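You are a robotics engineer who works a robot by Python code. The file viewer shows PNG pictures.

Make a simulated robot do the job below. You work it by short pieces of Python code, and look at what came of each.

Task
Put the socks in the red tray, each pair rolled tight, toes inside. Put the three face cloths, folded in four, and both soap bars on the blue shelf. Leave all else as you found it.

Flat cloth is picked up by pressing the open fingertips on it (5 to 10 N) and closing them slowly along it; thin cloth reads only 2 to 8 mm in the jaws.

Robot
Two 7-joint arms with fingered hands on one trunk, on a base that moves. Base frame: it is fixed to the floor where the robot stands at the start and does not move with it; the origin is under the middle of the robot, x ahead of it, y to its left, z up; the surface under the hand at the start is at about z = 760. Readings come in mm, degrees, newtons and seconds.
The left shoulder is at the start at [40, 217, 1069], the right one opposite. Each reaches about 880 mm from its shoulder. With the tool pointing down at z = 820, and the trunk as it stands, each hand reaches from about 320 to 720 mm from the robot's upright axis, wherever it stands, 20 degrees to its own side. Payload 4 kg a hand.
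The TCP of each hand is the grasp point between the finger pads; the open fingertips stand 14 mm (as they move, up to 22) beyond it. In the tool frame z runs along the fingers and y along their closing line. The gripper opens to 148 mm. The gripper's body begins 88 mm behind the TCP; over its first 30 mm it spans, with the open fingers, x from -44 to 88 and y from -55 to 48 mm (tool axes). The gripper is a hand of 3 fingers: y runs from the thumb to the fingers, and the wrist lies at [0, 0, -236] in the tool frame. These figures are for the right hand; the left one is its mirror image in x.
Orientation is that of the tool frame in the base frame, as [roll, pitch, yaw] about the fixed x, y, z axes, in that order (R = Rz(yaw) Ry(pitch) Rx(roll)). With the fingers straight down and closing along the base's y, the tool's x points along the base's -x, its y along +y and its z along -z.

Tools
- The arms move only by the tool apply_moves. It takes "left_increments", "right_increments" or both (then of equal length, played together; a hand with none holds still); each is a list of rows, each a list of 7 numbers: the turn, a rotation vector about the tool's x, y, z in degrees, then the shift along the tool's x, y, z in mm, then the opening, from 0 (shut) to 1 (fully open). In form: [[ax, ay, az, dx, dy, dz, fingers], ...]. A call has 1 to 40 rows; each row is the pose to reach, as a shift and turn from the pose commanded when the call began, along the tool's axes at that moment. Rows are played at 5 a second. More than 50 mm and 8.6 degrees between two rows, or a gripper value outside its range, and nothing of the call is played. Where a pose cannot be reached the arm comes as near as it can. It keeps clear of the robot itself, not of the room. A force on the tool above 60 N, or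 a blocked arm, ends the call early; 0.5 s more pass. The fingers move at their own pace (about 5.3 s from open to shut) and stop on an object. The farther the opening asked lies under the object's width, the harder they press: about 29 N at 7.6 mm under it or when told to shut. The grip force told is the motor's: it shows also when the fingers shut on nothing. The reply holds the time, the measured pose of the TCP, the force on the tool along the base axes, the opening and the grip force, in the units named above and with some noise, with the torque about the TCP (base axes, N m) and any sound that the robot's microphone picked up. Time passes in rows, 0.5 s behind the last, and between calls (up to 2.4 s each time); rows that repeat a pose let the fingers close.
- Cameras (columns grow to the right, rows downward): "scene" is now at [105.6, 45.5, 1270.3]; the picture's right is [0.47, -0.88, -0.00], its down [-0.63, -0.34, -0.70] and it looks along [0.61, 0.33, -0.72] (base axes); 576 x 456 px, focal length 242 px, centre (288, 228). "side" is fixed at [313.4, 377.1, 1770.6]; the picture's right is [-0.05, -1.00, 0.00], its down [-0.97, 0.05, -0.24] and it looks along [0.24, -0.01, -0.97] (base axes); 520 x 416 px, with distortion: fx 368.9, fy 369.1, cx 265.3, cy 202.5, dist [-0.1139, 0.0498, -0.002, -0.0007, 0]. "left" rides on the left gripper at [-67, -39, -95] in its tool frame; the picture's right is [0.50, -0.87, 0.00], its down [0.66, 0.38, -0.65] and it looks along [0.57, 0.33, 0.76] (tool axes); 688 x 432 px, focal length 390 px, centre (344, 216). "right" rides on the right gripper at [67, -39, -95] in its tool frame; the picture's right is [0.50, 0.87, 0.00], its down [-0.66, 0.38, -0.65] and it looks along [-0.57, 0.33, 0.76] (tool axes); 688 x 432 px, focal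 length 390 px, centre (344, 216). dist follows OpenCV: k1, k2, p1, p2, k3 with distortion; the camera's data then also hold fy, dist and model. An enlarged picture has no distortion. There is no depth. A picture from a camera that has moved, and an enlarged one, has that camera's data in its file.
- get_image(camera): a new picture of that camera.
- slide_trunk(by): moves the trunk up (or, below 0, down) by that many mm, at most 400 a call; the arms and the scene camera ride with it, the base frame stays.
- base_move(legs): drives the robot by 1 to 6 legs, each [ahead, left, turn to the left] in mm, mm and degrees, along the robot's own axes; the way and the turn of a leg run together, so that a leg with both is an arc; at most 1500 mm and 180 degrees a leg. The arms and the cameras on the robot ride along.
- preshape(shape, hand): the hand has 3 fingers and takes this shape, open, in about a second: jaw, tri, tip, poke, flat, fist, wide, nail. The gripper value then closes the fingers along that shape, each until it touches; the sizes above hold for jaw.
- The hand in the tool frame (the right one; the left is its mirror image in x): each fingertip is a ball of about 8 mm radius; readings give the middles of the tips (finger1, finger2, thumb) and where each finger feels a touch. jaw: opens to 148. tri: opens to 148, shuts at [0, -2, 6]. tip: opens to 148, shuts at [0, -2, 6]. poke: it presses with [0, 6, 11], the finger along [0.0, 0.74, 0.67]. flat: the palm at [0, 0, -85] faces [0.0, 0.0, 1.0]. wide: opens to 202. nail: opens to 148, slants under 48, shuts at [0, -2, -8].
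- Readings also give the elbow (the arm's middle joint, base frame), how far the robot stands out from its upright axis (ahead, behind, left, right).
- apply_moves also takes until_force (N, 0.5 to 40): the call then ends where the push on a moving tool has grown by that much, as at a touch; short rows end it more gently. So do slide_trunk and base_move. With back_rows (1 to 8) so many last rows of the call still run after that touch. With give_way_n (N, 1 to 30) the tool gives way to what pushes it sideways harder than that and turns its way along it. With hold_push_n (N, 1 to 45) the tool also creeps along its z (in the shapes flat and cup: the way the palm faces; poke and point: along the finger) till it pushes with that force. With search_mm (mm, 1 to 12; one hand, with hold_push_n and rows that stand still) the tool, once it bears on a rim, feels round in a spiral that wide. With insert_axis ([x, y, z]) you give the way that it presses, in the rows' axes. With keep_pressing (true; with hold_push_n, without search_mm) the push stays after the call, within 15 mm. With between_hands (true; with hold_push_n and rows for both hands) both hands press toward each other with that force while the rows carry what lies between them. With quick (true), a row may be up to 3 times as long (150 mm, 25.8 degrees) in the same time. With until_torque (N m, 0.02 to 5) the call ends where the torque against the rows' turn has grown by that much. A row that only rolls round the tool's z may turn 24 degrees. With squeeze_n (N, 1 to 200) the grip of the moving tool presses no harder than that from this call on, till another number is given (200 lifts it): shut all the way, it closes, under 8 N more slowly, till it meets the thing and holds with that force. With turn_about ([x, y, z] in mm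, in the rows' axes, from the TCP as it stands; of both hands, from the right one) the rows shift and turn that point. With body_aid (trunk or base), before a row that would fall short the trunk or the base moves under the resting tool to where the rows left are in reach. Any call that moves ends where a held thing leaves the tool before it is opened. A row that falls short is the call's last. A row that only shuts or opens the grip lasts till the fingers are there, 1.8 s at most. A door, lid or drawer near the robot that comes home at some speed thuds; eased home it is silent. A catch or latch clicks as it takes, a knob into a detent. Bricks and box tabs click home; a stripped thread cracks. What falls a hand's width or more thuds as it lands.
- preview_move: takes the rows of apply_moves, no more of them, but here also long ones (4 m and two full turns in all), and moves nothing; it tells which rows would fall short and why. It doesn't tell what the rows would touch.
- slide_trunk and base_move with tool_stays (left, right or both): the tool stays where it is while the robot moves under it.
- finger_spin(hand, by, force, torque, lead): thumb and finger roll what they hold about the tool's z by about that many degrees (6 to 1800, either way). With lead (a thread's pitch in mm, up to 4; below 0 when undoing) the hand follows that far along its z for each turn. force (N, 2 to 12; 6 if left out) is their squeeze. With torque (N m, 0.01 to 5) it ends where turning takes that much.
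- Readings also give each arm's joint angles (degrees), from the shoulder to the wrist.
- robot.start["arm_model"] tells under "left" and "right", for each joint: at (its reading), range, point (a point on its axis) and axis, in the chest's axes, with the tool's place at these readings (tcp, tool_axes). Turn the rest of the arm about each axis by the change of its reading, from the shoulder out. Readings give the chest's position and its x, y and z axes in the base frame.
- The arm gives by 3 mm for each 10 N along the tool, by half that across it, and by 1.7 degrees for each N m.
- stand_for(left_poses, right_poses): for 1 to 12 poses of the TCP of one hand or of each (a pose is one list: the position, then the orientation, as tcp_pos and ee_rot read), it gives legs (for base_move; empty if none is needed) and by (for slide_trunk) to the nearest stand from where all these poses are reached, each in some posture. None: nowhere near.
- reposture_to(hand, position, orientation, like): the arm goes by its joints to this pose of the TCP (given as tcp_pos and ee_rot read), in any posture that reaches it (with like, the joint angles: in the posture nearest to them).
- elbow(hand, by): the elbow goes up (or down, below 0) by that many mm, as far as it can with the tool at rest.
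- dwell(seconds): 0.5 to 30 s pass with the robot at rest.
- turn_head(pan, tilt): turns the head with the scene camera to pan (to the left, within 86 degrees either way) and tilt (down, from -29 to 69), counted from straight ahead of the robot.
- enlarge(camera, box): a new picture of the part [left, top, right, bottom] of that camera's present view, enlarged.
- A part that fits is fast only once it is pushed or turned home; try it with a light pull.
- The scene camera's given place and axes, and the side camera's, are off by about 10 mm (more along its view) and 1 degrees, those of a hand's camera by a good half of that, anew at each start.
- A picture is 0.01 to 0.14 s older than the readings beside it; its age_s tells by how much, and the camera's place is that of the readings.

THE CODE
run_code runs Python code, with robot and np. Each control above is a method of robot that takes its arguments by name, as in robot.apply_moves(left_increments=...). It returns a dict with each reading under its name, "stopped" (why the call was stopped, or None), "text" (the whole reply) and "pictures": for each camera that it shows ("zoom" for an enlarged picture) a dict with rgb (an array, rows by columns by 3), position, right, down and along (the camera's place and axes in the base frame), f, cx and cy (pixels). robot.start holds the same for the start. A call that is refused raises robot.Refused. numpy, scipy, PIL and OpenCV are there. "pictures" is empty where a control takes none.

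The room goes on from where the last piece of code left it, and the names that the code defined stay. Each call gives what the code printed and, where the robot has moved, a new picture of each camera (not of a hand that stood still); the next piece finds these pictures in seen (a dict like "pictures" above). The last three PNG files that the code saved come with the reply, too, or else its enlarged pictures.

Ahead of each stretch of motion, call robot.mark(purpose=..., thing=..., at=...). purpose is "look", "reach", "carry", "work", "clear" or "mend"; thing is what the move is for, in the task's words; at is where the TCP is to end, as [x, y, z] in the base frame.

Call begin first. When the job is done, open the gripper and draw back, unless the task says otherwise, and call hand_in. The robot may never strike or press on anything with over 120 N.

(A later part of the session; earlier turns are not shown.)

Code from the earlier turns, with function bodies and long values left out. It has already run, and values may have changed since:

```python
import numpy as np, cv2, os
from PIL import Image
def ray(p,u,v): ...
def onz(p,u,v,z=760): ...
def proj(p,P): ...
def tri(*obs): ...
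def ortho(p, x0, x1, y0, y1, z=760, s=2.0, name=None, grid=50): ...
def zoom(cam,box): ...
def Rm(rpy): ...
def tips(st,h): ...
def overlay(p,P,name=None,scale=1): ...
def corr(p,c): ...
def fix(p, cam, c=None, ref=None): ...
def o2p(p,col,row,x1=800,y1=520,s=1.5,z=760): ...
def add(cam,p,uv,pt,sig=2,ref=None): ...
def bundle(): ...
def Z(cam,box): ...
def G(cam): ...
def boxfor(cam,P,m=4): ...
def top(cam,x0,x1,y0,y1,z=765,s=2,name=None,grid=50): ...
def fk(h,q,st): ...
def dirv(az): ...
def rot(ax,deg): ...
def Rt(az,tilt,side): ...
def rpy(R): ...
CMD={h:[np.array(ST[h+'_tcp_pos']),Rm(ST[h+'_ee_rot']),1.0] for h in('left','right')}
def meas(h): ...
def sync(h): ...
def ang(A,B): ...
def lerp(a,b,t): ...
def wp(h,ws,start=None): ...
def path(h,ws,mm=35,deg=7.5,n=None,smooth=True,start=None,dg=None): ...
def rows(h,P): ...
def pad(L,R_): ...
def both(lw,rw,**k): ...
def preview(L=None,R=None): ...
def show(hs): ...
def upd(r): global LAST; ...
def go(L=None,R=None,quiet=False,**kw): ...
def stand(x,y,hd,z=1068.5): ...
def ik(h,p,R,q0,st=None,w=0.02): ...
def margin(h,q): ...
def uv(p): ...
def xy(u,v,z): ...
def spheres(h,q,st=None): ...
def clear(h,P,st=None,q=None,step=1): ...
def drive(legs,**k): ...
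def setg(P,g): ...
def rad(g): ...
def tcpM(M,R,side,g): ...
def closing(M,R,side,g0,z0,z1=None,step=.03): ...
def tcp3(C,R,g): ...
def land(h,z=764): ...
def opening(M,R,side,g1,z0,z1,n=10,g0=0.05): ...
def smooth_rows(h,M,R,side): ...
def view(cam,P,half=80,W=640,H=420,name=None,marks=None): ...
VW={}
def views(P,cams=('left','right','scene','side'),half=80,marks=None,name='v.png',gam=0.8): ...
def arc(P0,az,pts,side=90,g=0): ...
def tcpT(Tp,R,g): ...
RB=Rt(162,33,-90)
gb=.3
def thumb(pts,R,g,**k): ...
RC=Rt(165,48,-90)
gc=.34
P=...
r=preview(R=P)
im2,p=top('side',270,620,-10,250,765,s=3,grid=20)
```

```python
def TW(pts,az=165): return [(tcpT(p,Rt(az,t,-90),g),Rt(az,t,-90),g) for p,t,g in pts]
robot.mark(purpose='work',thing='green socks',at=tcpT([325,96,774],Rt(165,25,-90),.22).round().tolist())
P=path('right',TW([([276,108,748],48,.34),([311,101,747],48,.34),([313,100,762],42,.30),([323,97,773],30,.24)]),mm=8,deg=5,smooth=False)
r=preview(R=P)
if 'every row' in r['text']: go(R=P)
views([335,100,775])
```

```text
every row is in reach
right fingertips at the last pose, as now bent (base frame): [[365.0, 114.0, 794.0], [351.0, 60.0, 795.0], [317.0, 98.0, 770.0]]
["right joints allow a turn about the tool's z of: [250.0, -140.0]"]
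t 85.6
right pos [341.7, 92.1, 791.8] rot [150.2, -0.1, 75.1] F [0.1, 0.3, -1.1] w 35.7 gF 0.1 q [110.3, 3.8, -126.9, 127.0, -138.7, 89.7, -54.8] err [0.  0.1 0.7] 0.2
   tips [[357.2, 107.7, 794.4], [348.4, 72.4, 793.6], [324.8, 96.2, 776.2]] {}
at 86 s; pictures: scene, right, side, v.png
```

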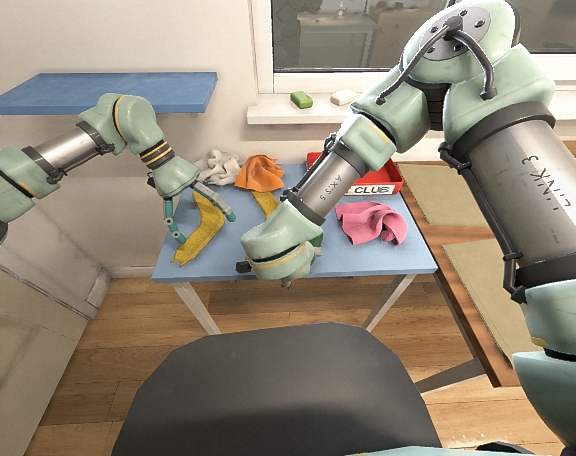

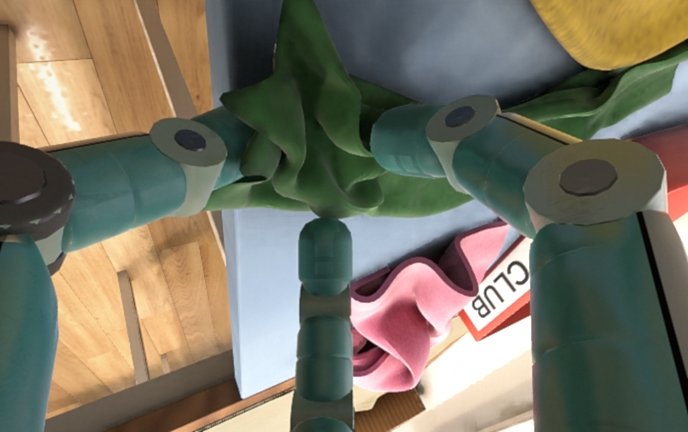

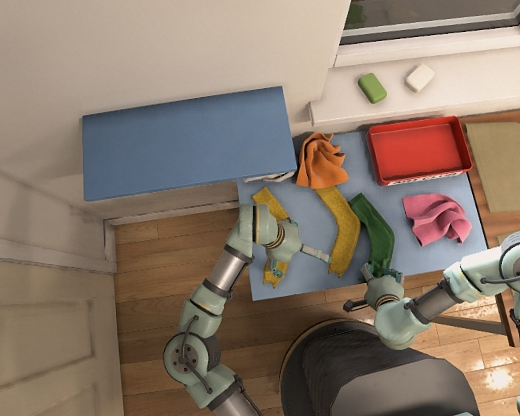

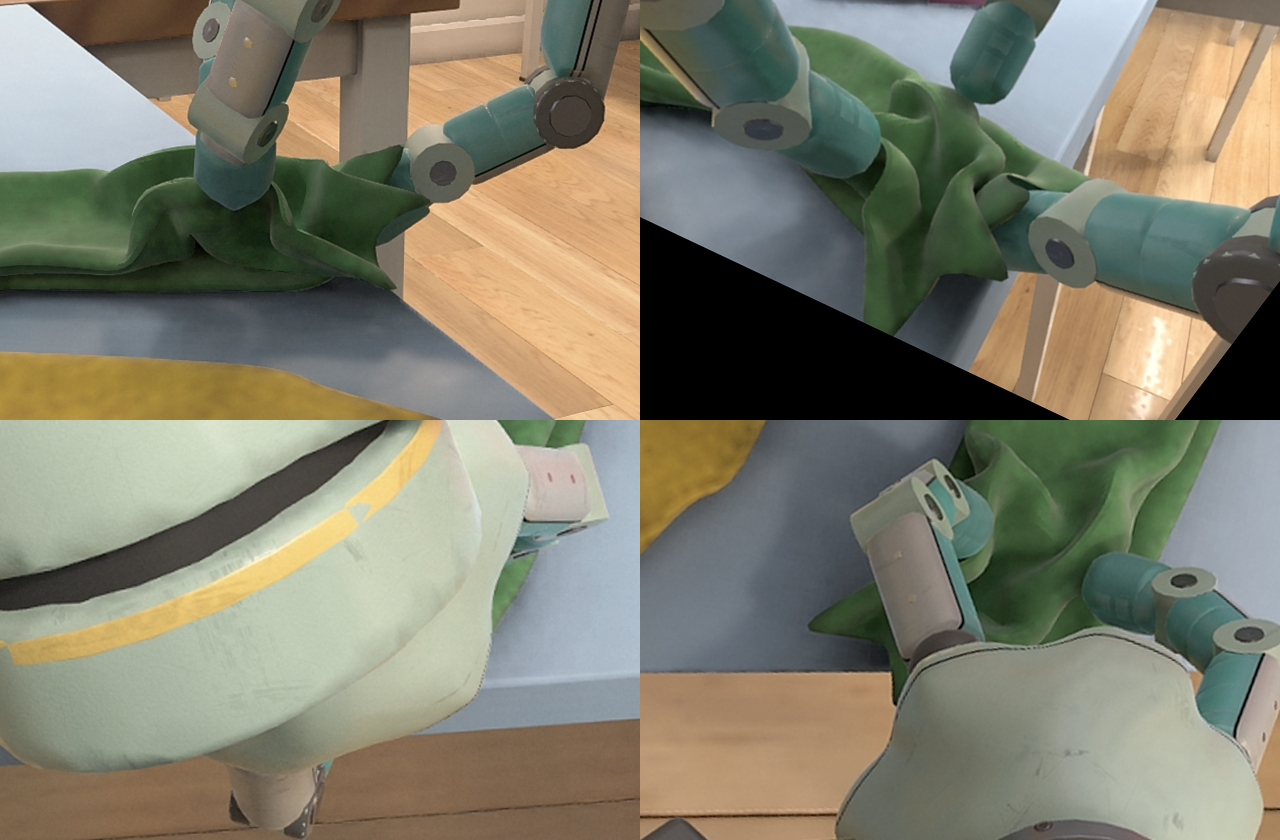

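```python
P=path('right',TW([([323,101,776],14,.30),([323,102,777],0,.28),([326,102,778],-4,.18),([330,101,778],-6,.09)]),mm=8,deg=5,smooth=False,dg=.035)
P+=[[P[-1][0],P[-1][1],0.]]*2
go(R=P,squeeze_n=6)
views([340,100,778])
```

```text
['left_mean force: [-0.24, -0.07, 0.3]', 'right_mean force: [0.2, -0.41, 2.21]', "right joints allow a turn about the tool's z of: [300.0, -70.0]"]
t 90.2
right pos [344.6, 96.1, 783.3] rot [-174.1, 0.0, 75.0] F [0.1, -0.3, 2.4] w 0.0 gF 6.5 q [102.3, 20.7, -116.2, 107.0, -100.1, 75.9, -96.1] err [-0.1 -1.   0.9] 0.1
   tips [[352.1, 103.5, 775.8], [347.0, 85.3, 775.5], [334.6, 99.4, 776.6]] {}
at 90 s; pictures: scene, right, side, v.png
```

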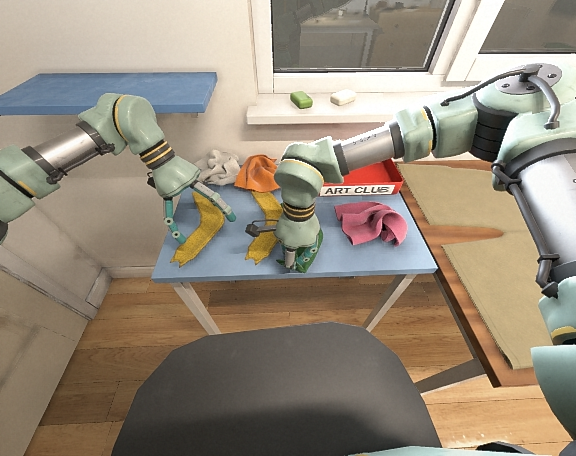

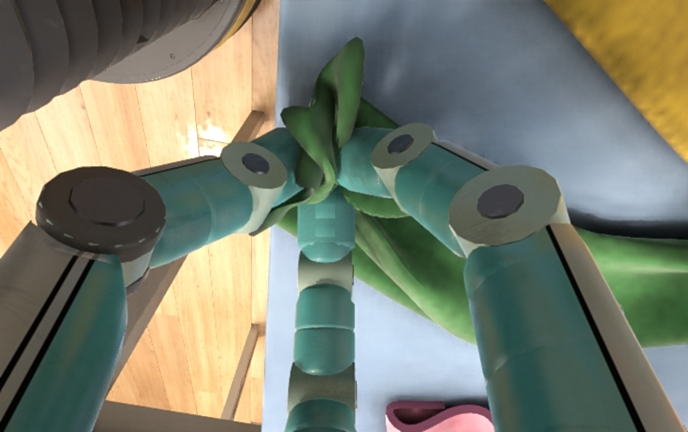

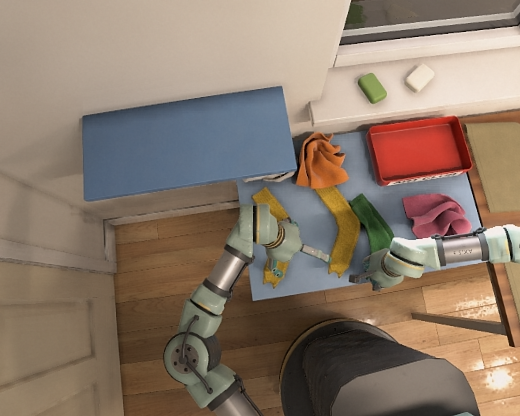

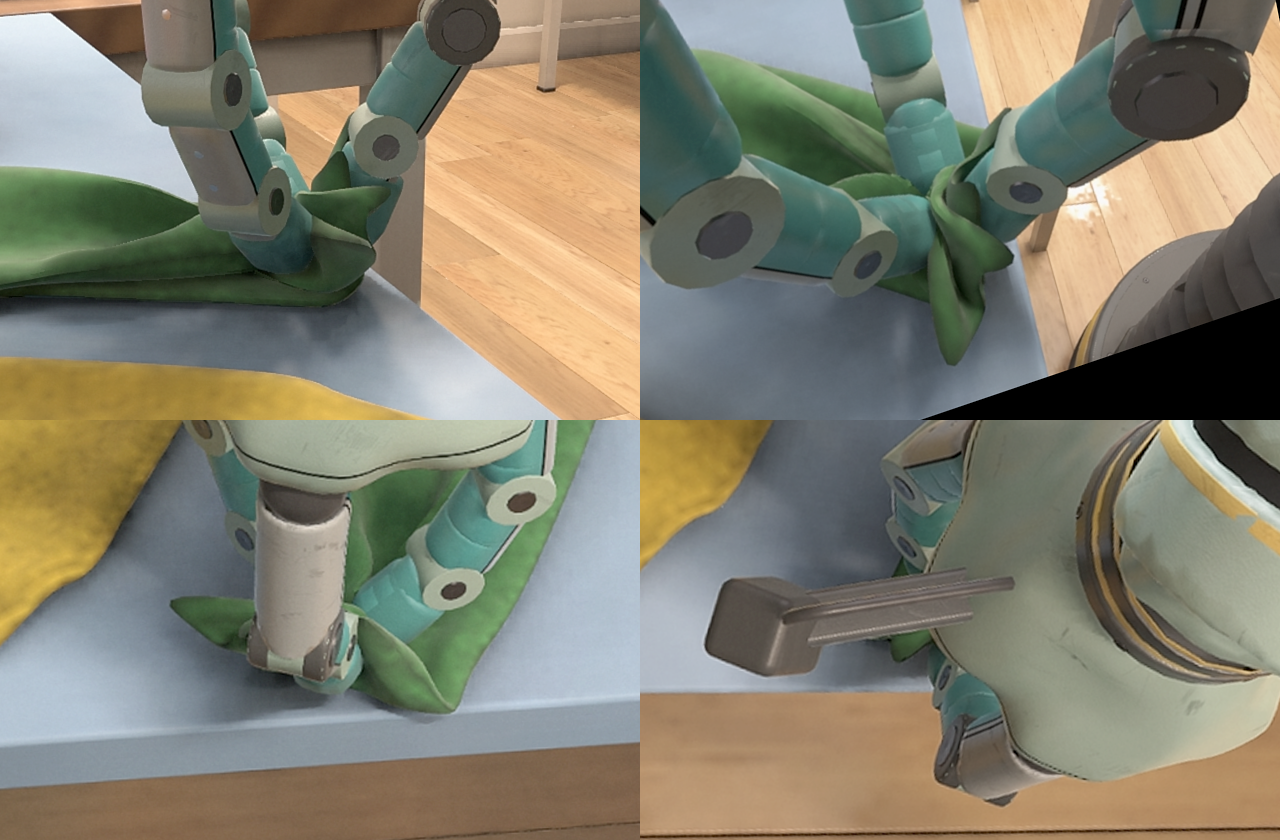

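```python
P0=np.array([344,96,0.])
P=path('right',[(p,Rt(162,t,-90),0.) for p,t in (([348,93,797],-20),([360,86,804],-36),([376,77,802],-48),([390,70,794],-54))],mm=7,deg=5)
r=preview(R=P);clear('right',P)
if 'every row' in r['text']: go(R=P)
views([375,85,780])
```

```text
every row is in reach
right fingertips at the last pose, as now bent (base frame): [[391.0, 79.0, 785.0], [384.0, 62.0, 785.0], [378.0, 74.0, 798.0]]
right clear {'table': (47, 'palm', 11)} jmargin 1 ikerr 0.0 q [  85.   15. -113.   47.  -77.  126. -171.]
["right joints allow a turn about the tool's z of: [350.0, 0.0]"]
t 93.9
right pos [390.2, 69.7, 794.5] rot [-125.9, -0.1, 71.9] F [-0.4, 0.9, 2.7] w 0.0 gF 6.0 q [86.7, 16.3, -116.1, 49.4, -72.3, 123.1, -169.7] err [ 0.2 -0.3  0.5] 0.2
   tips [[391.0, 80.0, 785.0], [385.1, 61.7, 785.7], [379.0, 74.0, 797.9]] {}
at 94 s; pictures: scene, right, side, v.png
```

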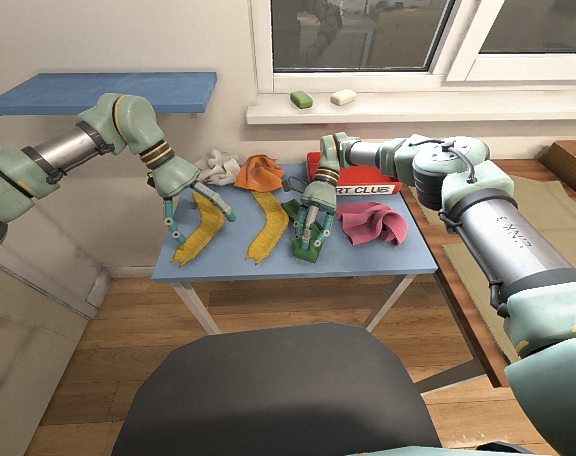

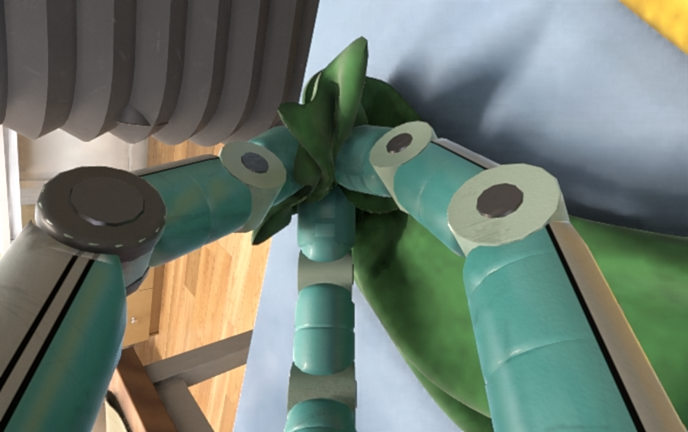

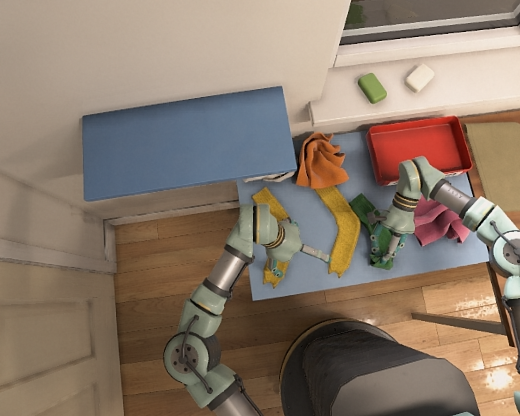

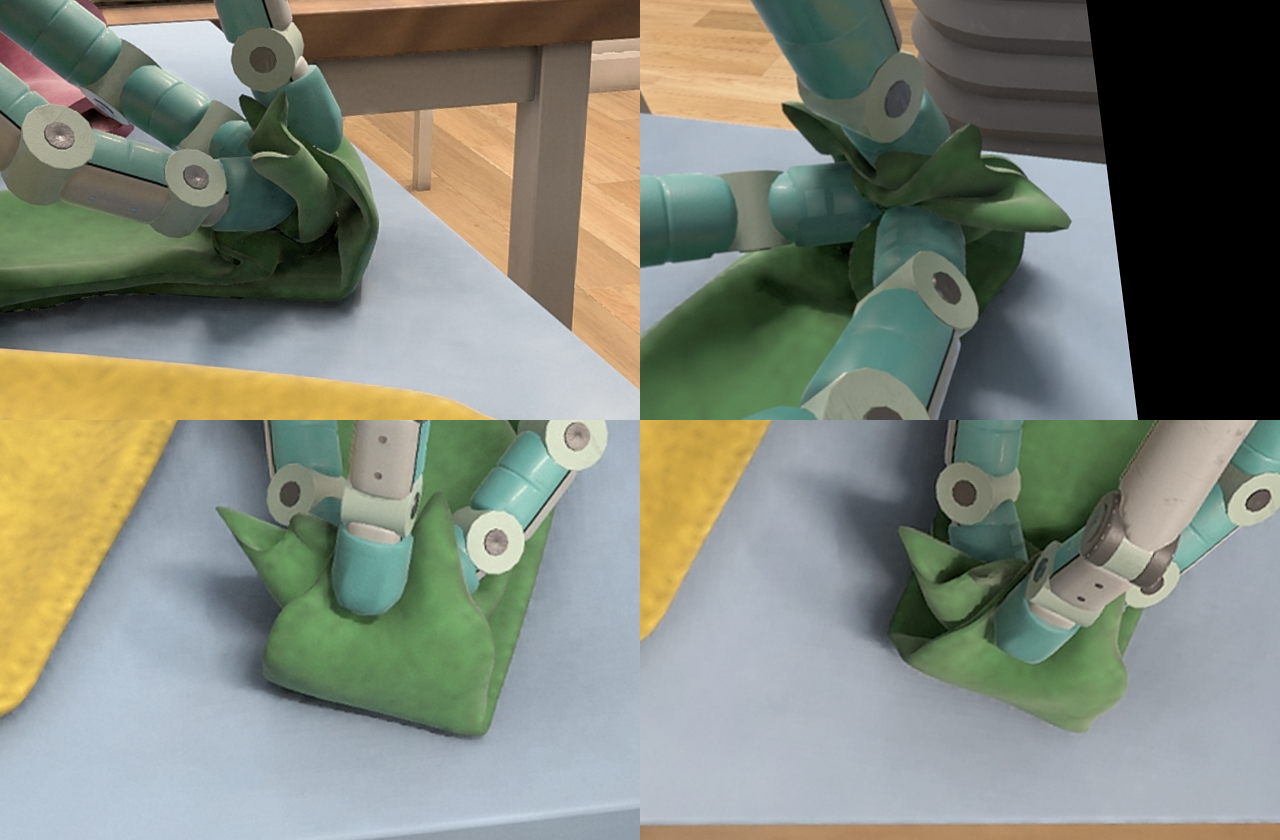

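```python
CMD['right'][2]=.03
P=path('right',TW([([381,73,797],-40,.12),([385,72,793],-18,.24),([390,70,786],0,.32),([392,69,781],15,.32)],az=162),mm=6,deg=5,smooth=False,dg=.035)
go(R=P)
views([380,80,778])
```

```text
["right joints allow a turn about the tool's z of: [290.0, -90.0]"]
t 98.0
right pos [419.4, 59.8, 795.5] rot [165.2, -0.2, 72.0] F [0.2, 0.0, -0.4] w 47.3 gF 0.1 q [108.2, 20.1, -123.3, 109.9, -118.9, 77.2, -84.0] err [-0.2 -0.2  0.5] 0.3
   tips [[444.4, 80.4, 793.3], [427.1, 28.8, 793.8], [391.2, 68.4, 781.2]] {}
at 98 s; pictures: scene, right, side, v.png
```

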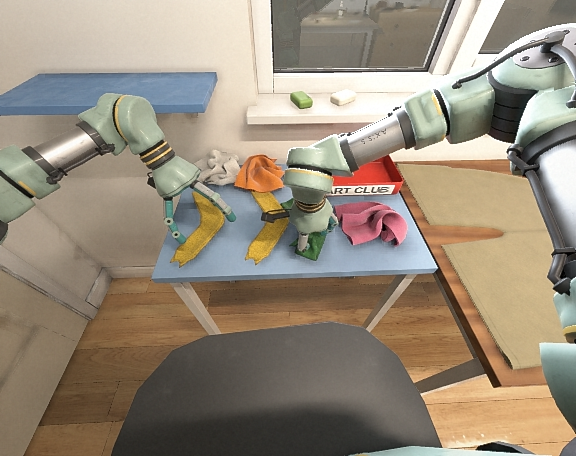

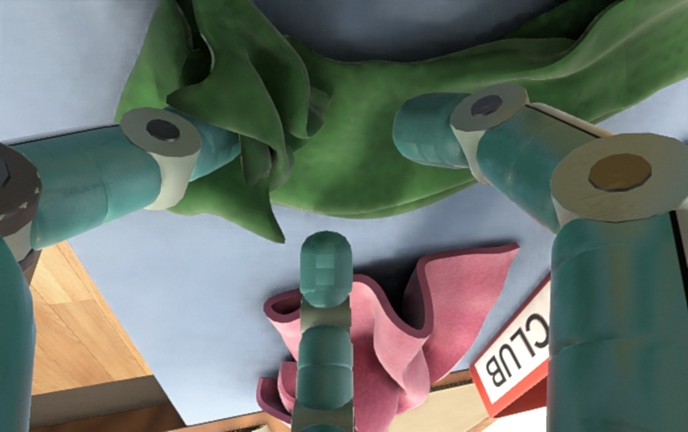

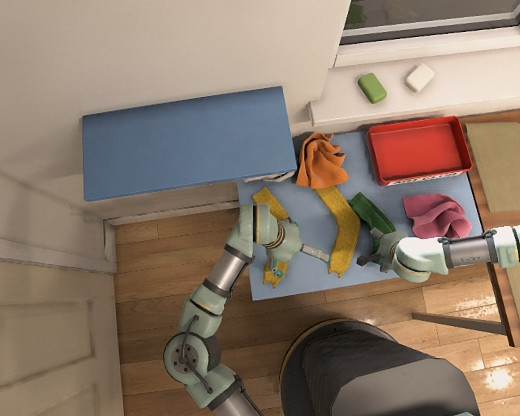

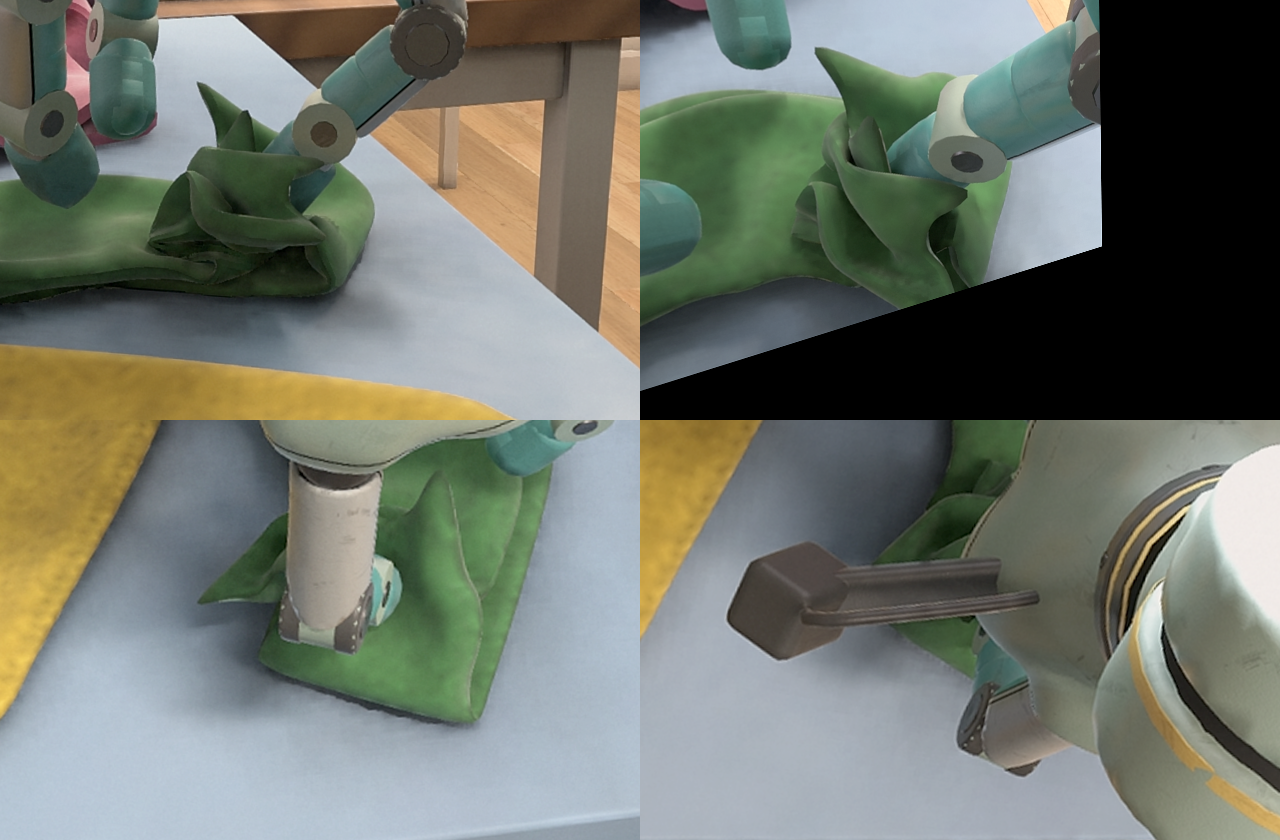

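```python
P=path('right',TW([([388,70,796],22,.30)],az=162),mm=5,deg=5,smooth=False)
go(R=P)
views([380,80,778])
```

```text
["right joints allow a turn about the tool's z of: [280.0, -110.0]"]
t 99.7
right pos [412.3, 62.1, 812.9] rot [157.9, 0.0, 72.0] F [0.3, 0.1, -0.8] w 44.4 gF 0.0 q [111.5, 16.9, -124.9, 115.6, -126.0, 81.2, -75.4] err [-0.2  0.1  0. ] 0.1
   tips [[435.6, 81.7, 812.6], [419.3, 32.7, 812.7], [388.4, 70.1, 795.3]] {}
at 100 s; pictures: scene, right, side, v.png
```

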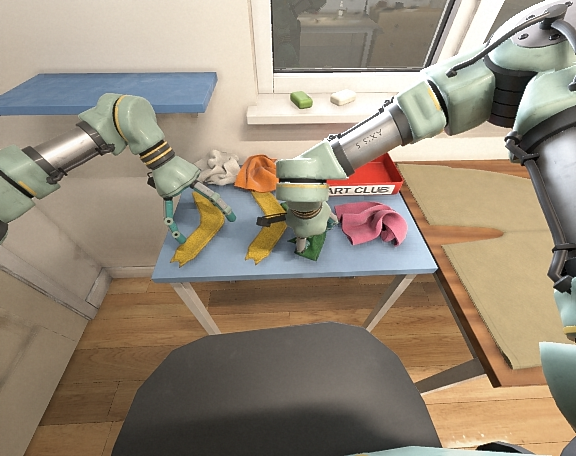

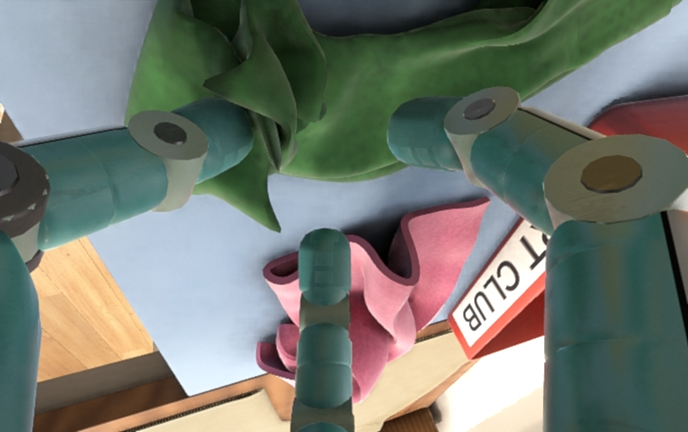

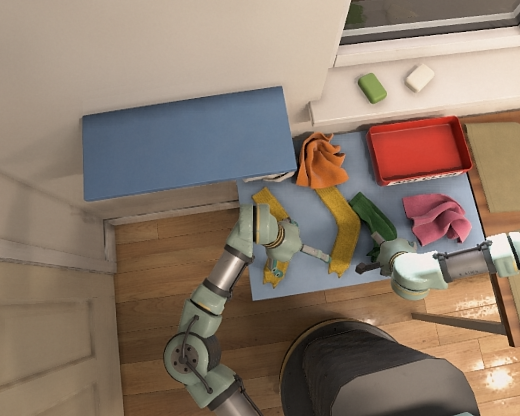

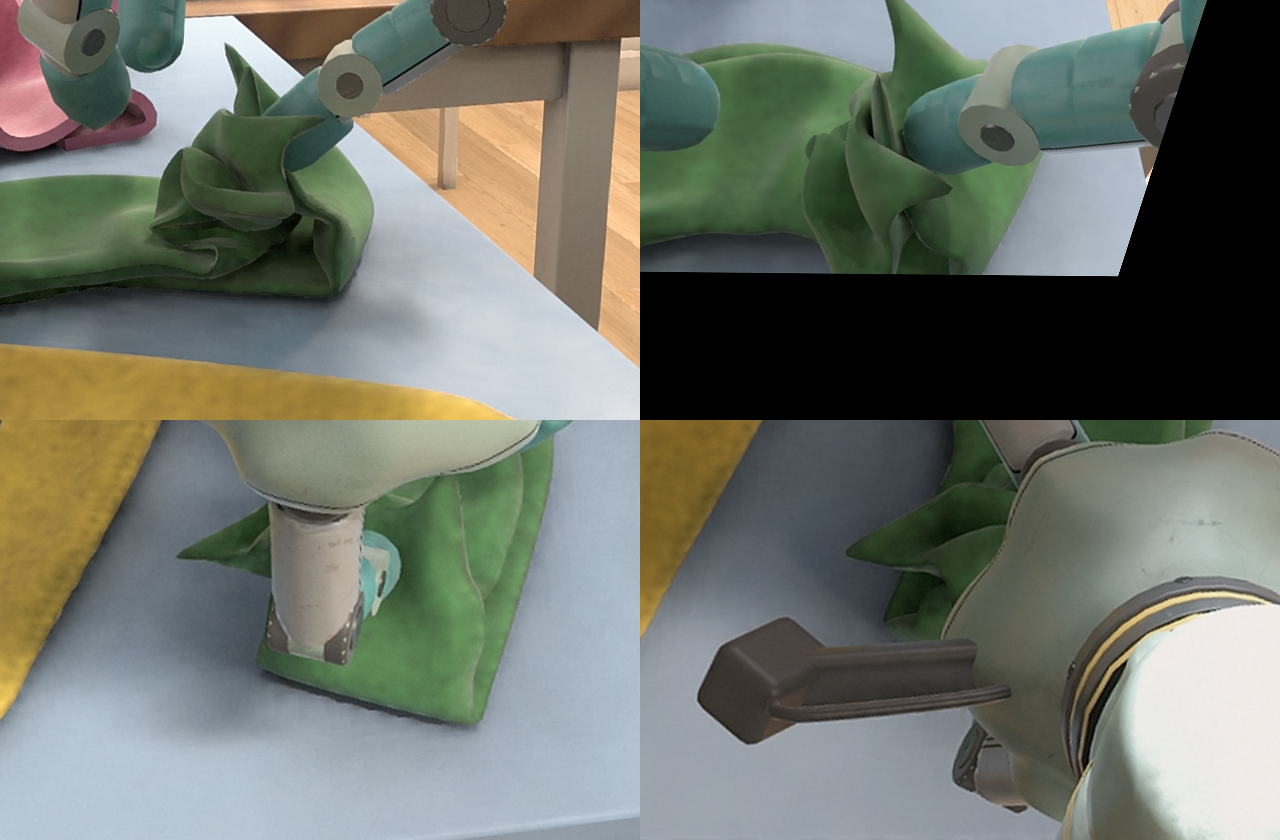

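```python
P=path('right',TW([([394,68,792],34,.30),([404,65,789],44,.30),([416,61,787],48,.30)],az=162),mm=5,deg=4,smooth=False)
r=preview(R=P)
if 'every row' in r['text']: go(R=P)
views([392,75,778])
```

```text
every row is in reach
right fingertips at the last pose, as now bent (base frame): [[453.0, 76.0, 821.0], [437.0, 27.0, 821.0], [416.0, 61.0, 788.0]]
["right joints allow a turn about the tool's z of: [240.0, -130.0]"]
t 101.9
right pos [430.4, 56.6, 813.6] rot [132.1, 0.0, 72.0] F [0.3, 0.5, -1.7] w 44.7 gF 0.1 q [112.7, 1.7, -137.5, 121.9, -151.3, 96.9, -53.9] err [-0.6  0.5  0.1] 0.1
   tips [[452.6, 77.9, 820.7], [436.0, 27.7, 820.3], [416.1, 61.4, 786.8]] {}
at 102 s; pictures: scene, right, side, v.png
```

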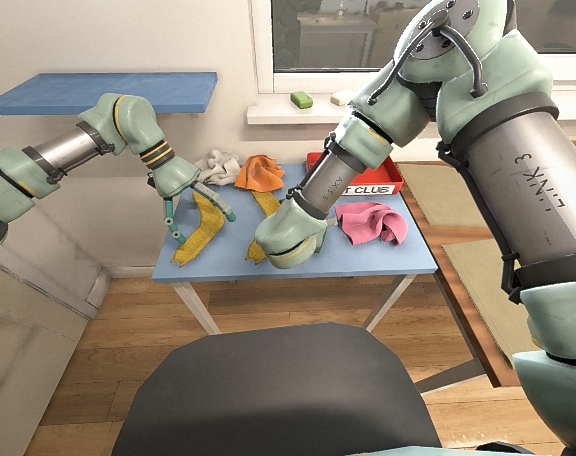

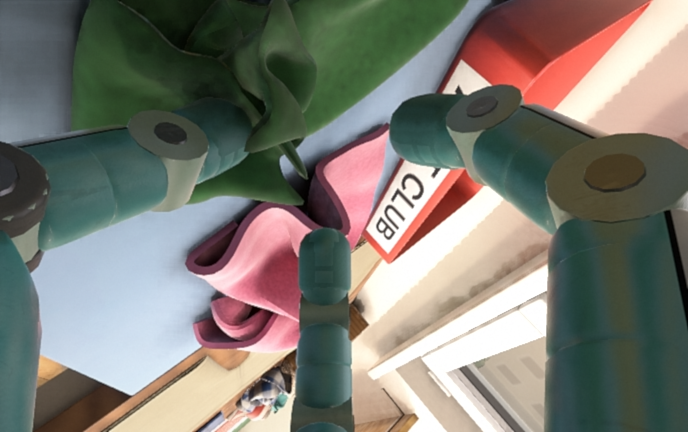

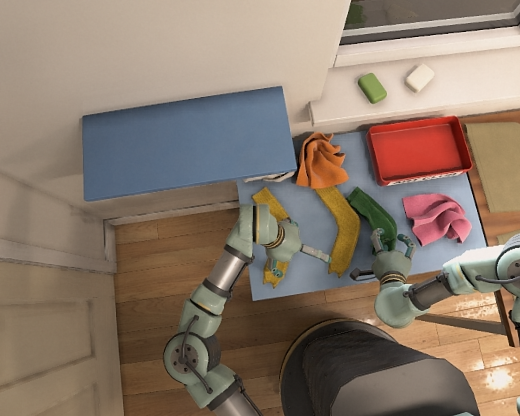

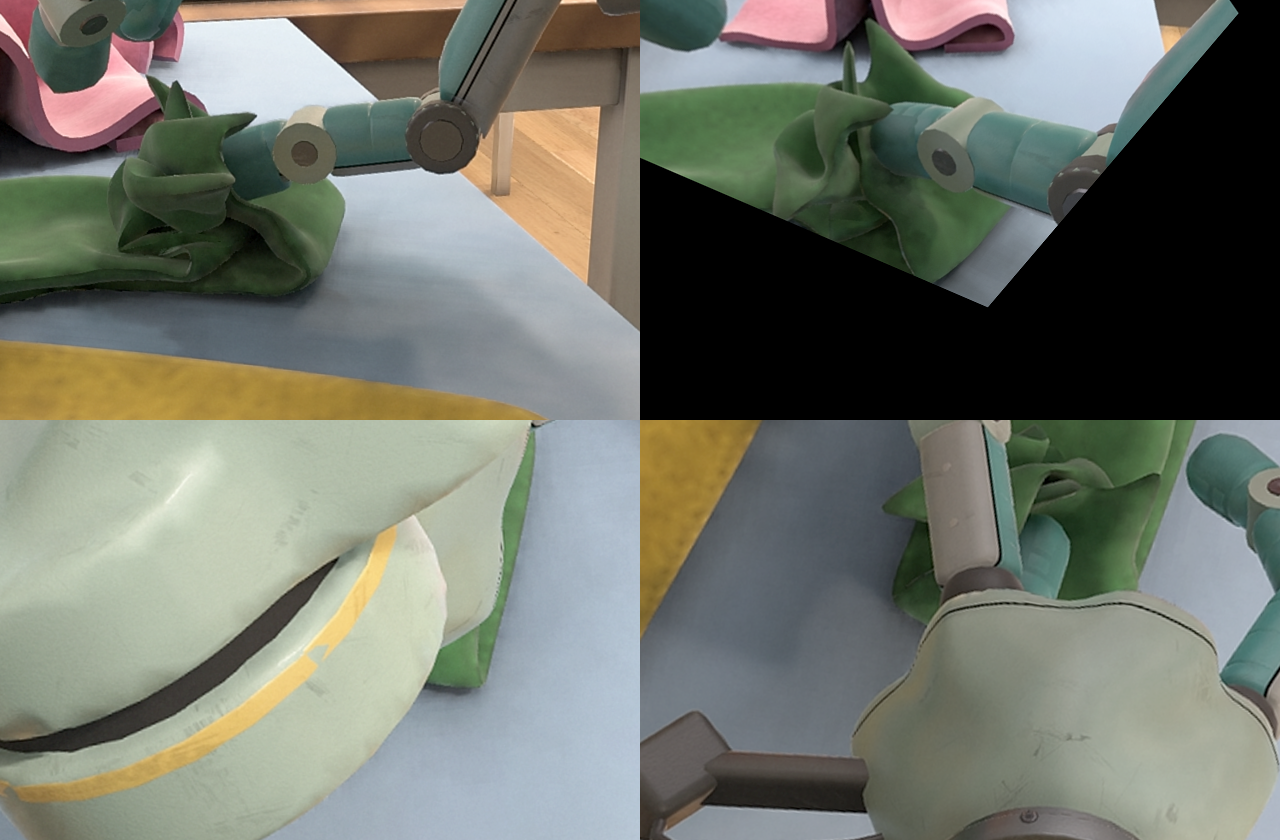

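```python
P=path('right',TW([([412,62,808],40,.32),([398,67,826],30,.36)],az=162),mm=6,deg=4)
go(R=P)
views([392,75,785])
```

```text
["right joints allow a turn about the tool's z of: [280.0, -110.0]"]
t 103.7
right pos [423.7, 58.5, 848.7] rot [149.8, 0.0, 72.0] F [0.7, -0.2, -1.4] w 53.1 gF 0.2 q [117.0, 14.2, -126.8, 118.4, -129.6, 84.6, -71.7] err [ 0.  -0.2  0.2] 0.2
   tips [[448.9, 81.4, 852.6], [431.5, 25.0, 852.2], [398.1, 67.2, 826.4]] {}
at 104 s; pictures: scene, right, side, v.png
```

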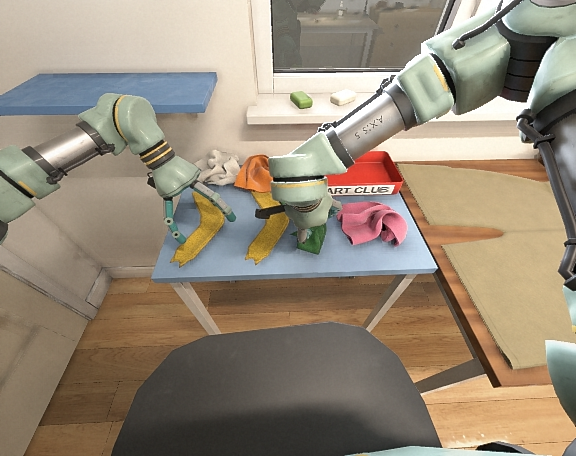

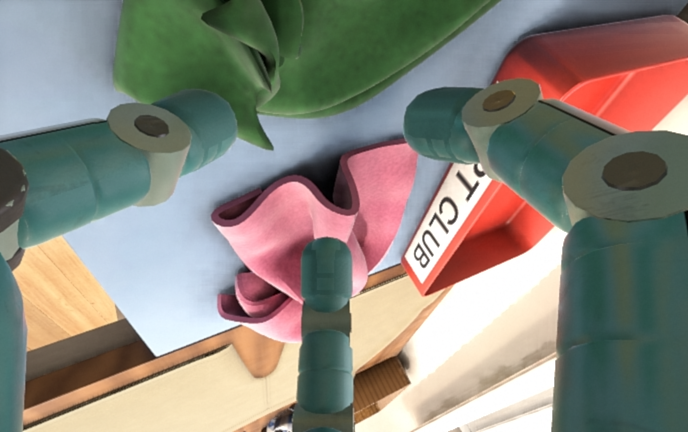

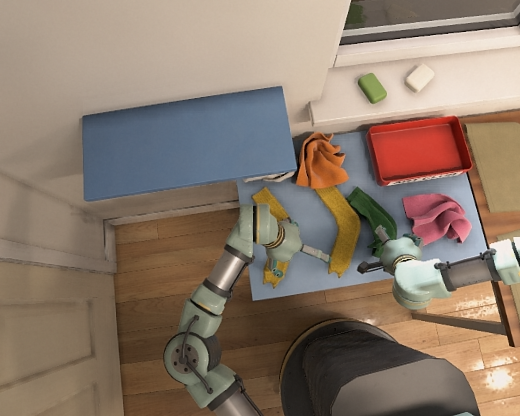

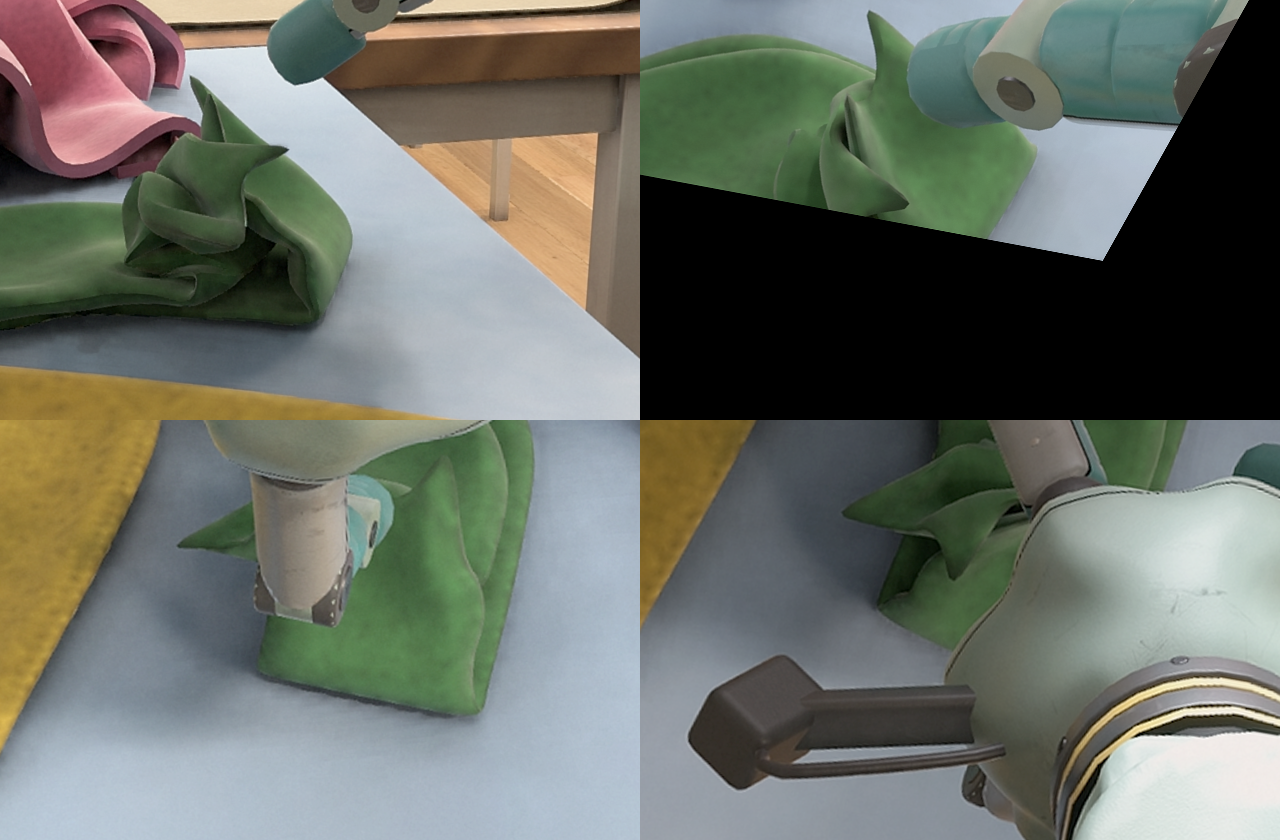

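```python
def GW(pts,az):  # waypoints by the middle of the gap between thumb and finger pair
    return [(tcp3(c,Rt(az,t,-90),g),Rt(az,t,-90),g) for c,t,g in pts]
C=np.array([402,73,0.])
P=path('right',GW([(C+[-6,2,822],32,.47),(C+[-4,1,792],32,.47)],162),mm=8,deg=4,dg=.035,smooth=False)
P+=path('right',GW([(C+[0,-1,784],30,.22)],162),mm=8,deg=4,dg=.035,start=P[-1])
go(R=P+[P[-1]])
views([400,75,785])
```

```text
["right joints allow a turn about the tool's z of: [260.0, -120.0]"]
t 107.7
right pos [403.5, 71.3, 792.4] rot [149.8, -0.2, 72.0] F [0.6, 0.5, -0.8] w 29.3 gF 0.4 q [110.1, 9.8, -129.2, 119.0, -137.0, 85.3, -62.9] err [-0.6 -0.   0.2] 0.3
   tips [[415.5, 81.5, 793.8], [407.2, 55.6, 793.2], [389.5, 75.6, 779.5]] {}
at 108 s; pictures: scene, right, side, v.png
```

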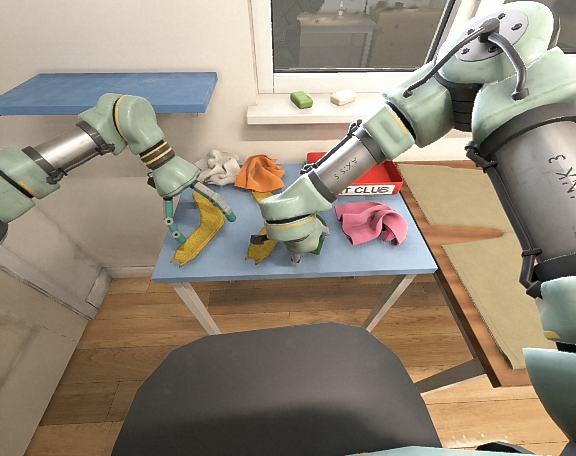

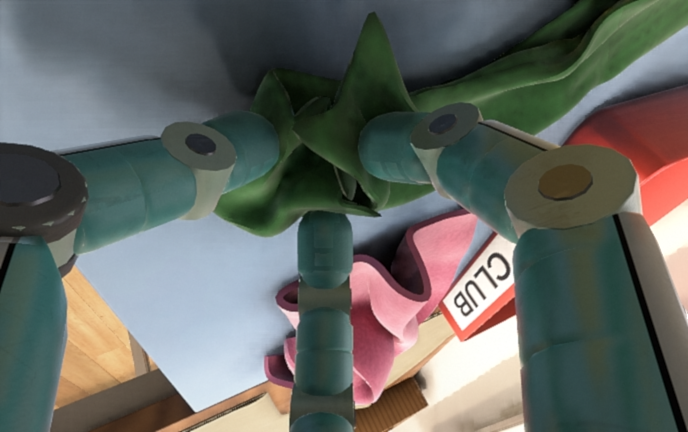

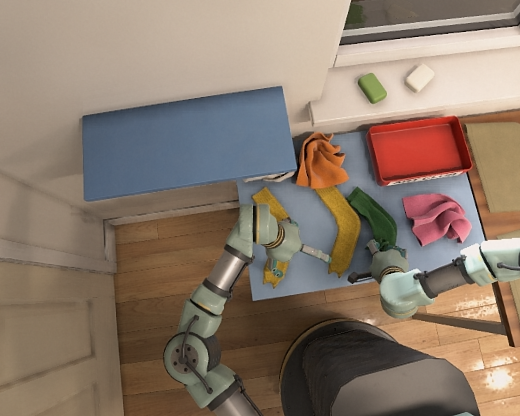

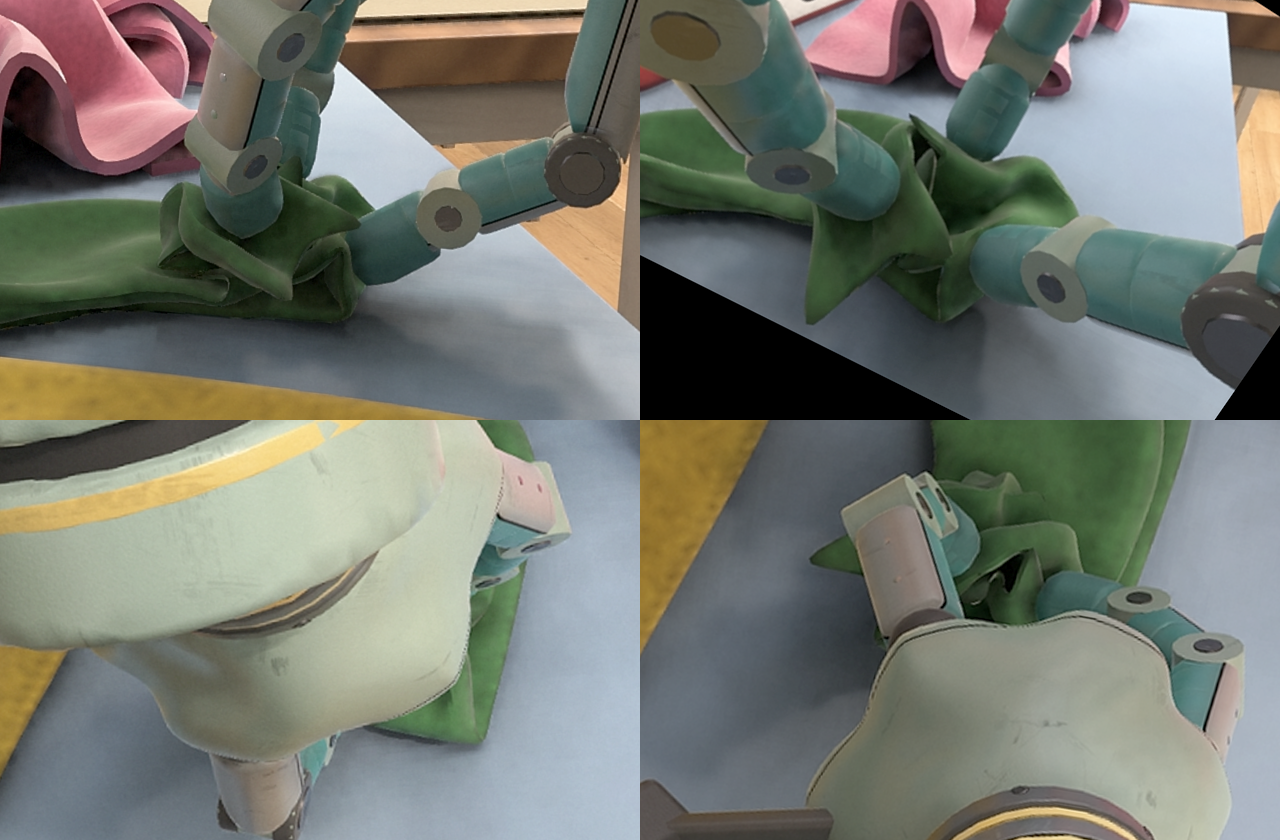

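```python
P=path('right',GW([([404,70,786],24,.17),([414,63,788],-10,.17),([426,55,787],-46,.17)],166),mm=6,deg=5)
r=preview(R=P)
if 'every row' in r['text']: go(R=P)
views([420,65,785])
```

```text
right hand would fall short: row 16 (row 16: joint 7 at its end (1 is at the shoulder); short by 1.0 mm and 5.0 degrees; another posture of the arm reaches the last pose; with body_aid the robot looks for a place from which the rows are in reach)
right fingertips at the last pose, as now bent (base frame): [[441.0, 69.0, 776.0], [433.0, 35.0, 777.0], [415.0, 58.0, 800.0]]
at 108 s; pictures: scene, side, v.png
```

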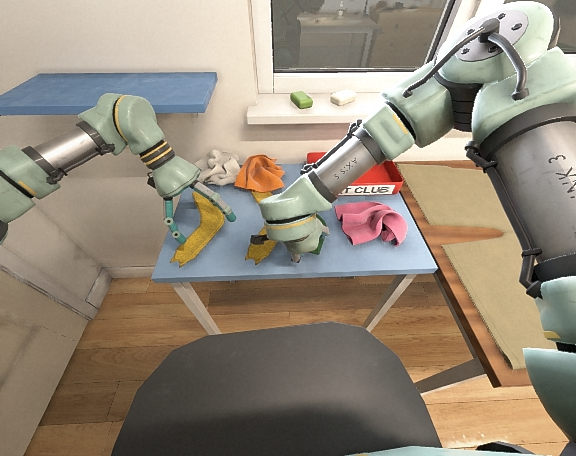

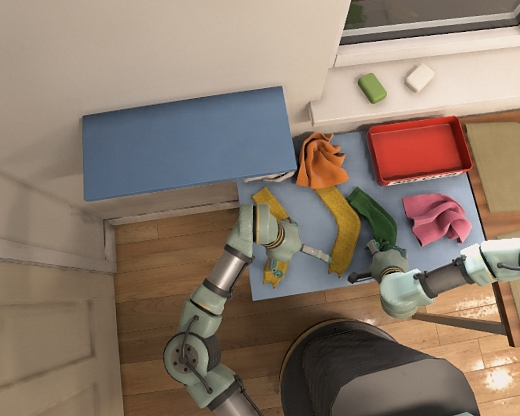

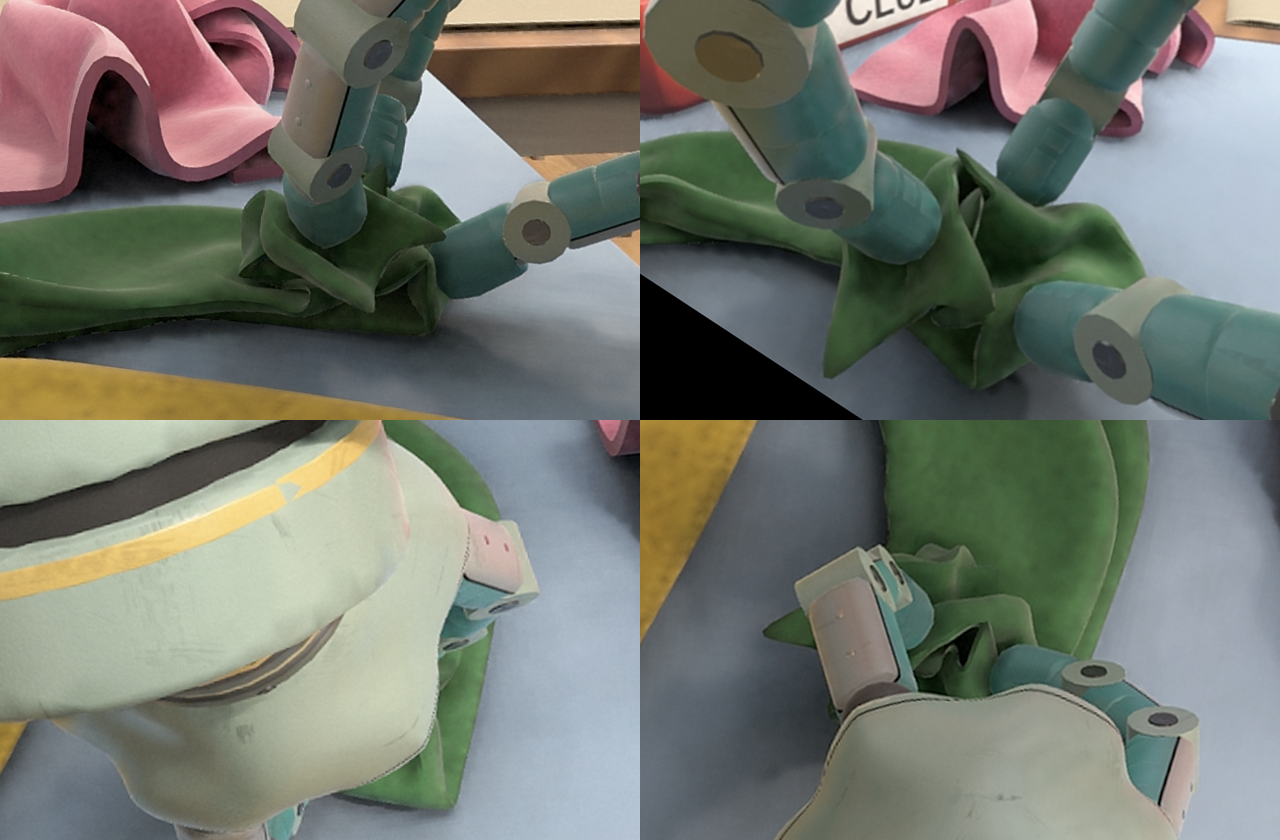

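```python
P=path('right',GW([([404,70,786],24,.17),([414,63,788],-10,.17),([424,56,787],-41,.17)],163),mm=6,deg=5)
r=preview(R=P)
if 'every row' in r['text']: go(R=P)
views([420,65,785])
```

```text
every row is in reach
right fingertips at the last pose, as now bent (base frame): [[441.0, 69.0, 777.0], [430.0, 35.0, 778.0], [412.0, 59.0, 799.0]]
["right joints allow a turn about the tool's z of: [320.0, -30.0]", 'stopped in row 12 (right hand): the held thing left the tool; the commanded pose is now the measured one']
STOPPED stopped in row 12 (right hand): the held thing left the tool; the commanded pose is now the measured one off: [('right', array([-6.9,  4.3,  3.1]), np.float64(18.7))]
t 110.7
right pos [424.6, 58.0, 791.3] rot [-157.7, 0.2, 73.1] F [-0.5, 0.1, 1.5] w 24.4 gF 0.0 q [98.1, 22.7, -116.6, 76.4, -81.1, 90.4, -137.0] err [-0.  -0.   0.4] 0.0
   tips [[436.5, 73.4, 782.1], [426.6, 38.4, 782.3], [404.9, 63.6, 793.2]] {}
at 111 s; pictures: scene, right, side, v.png
```

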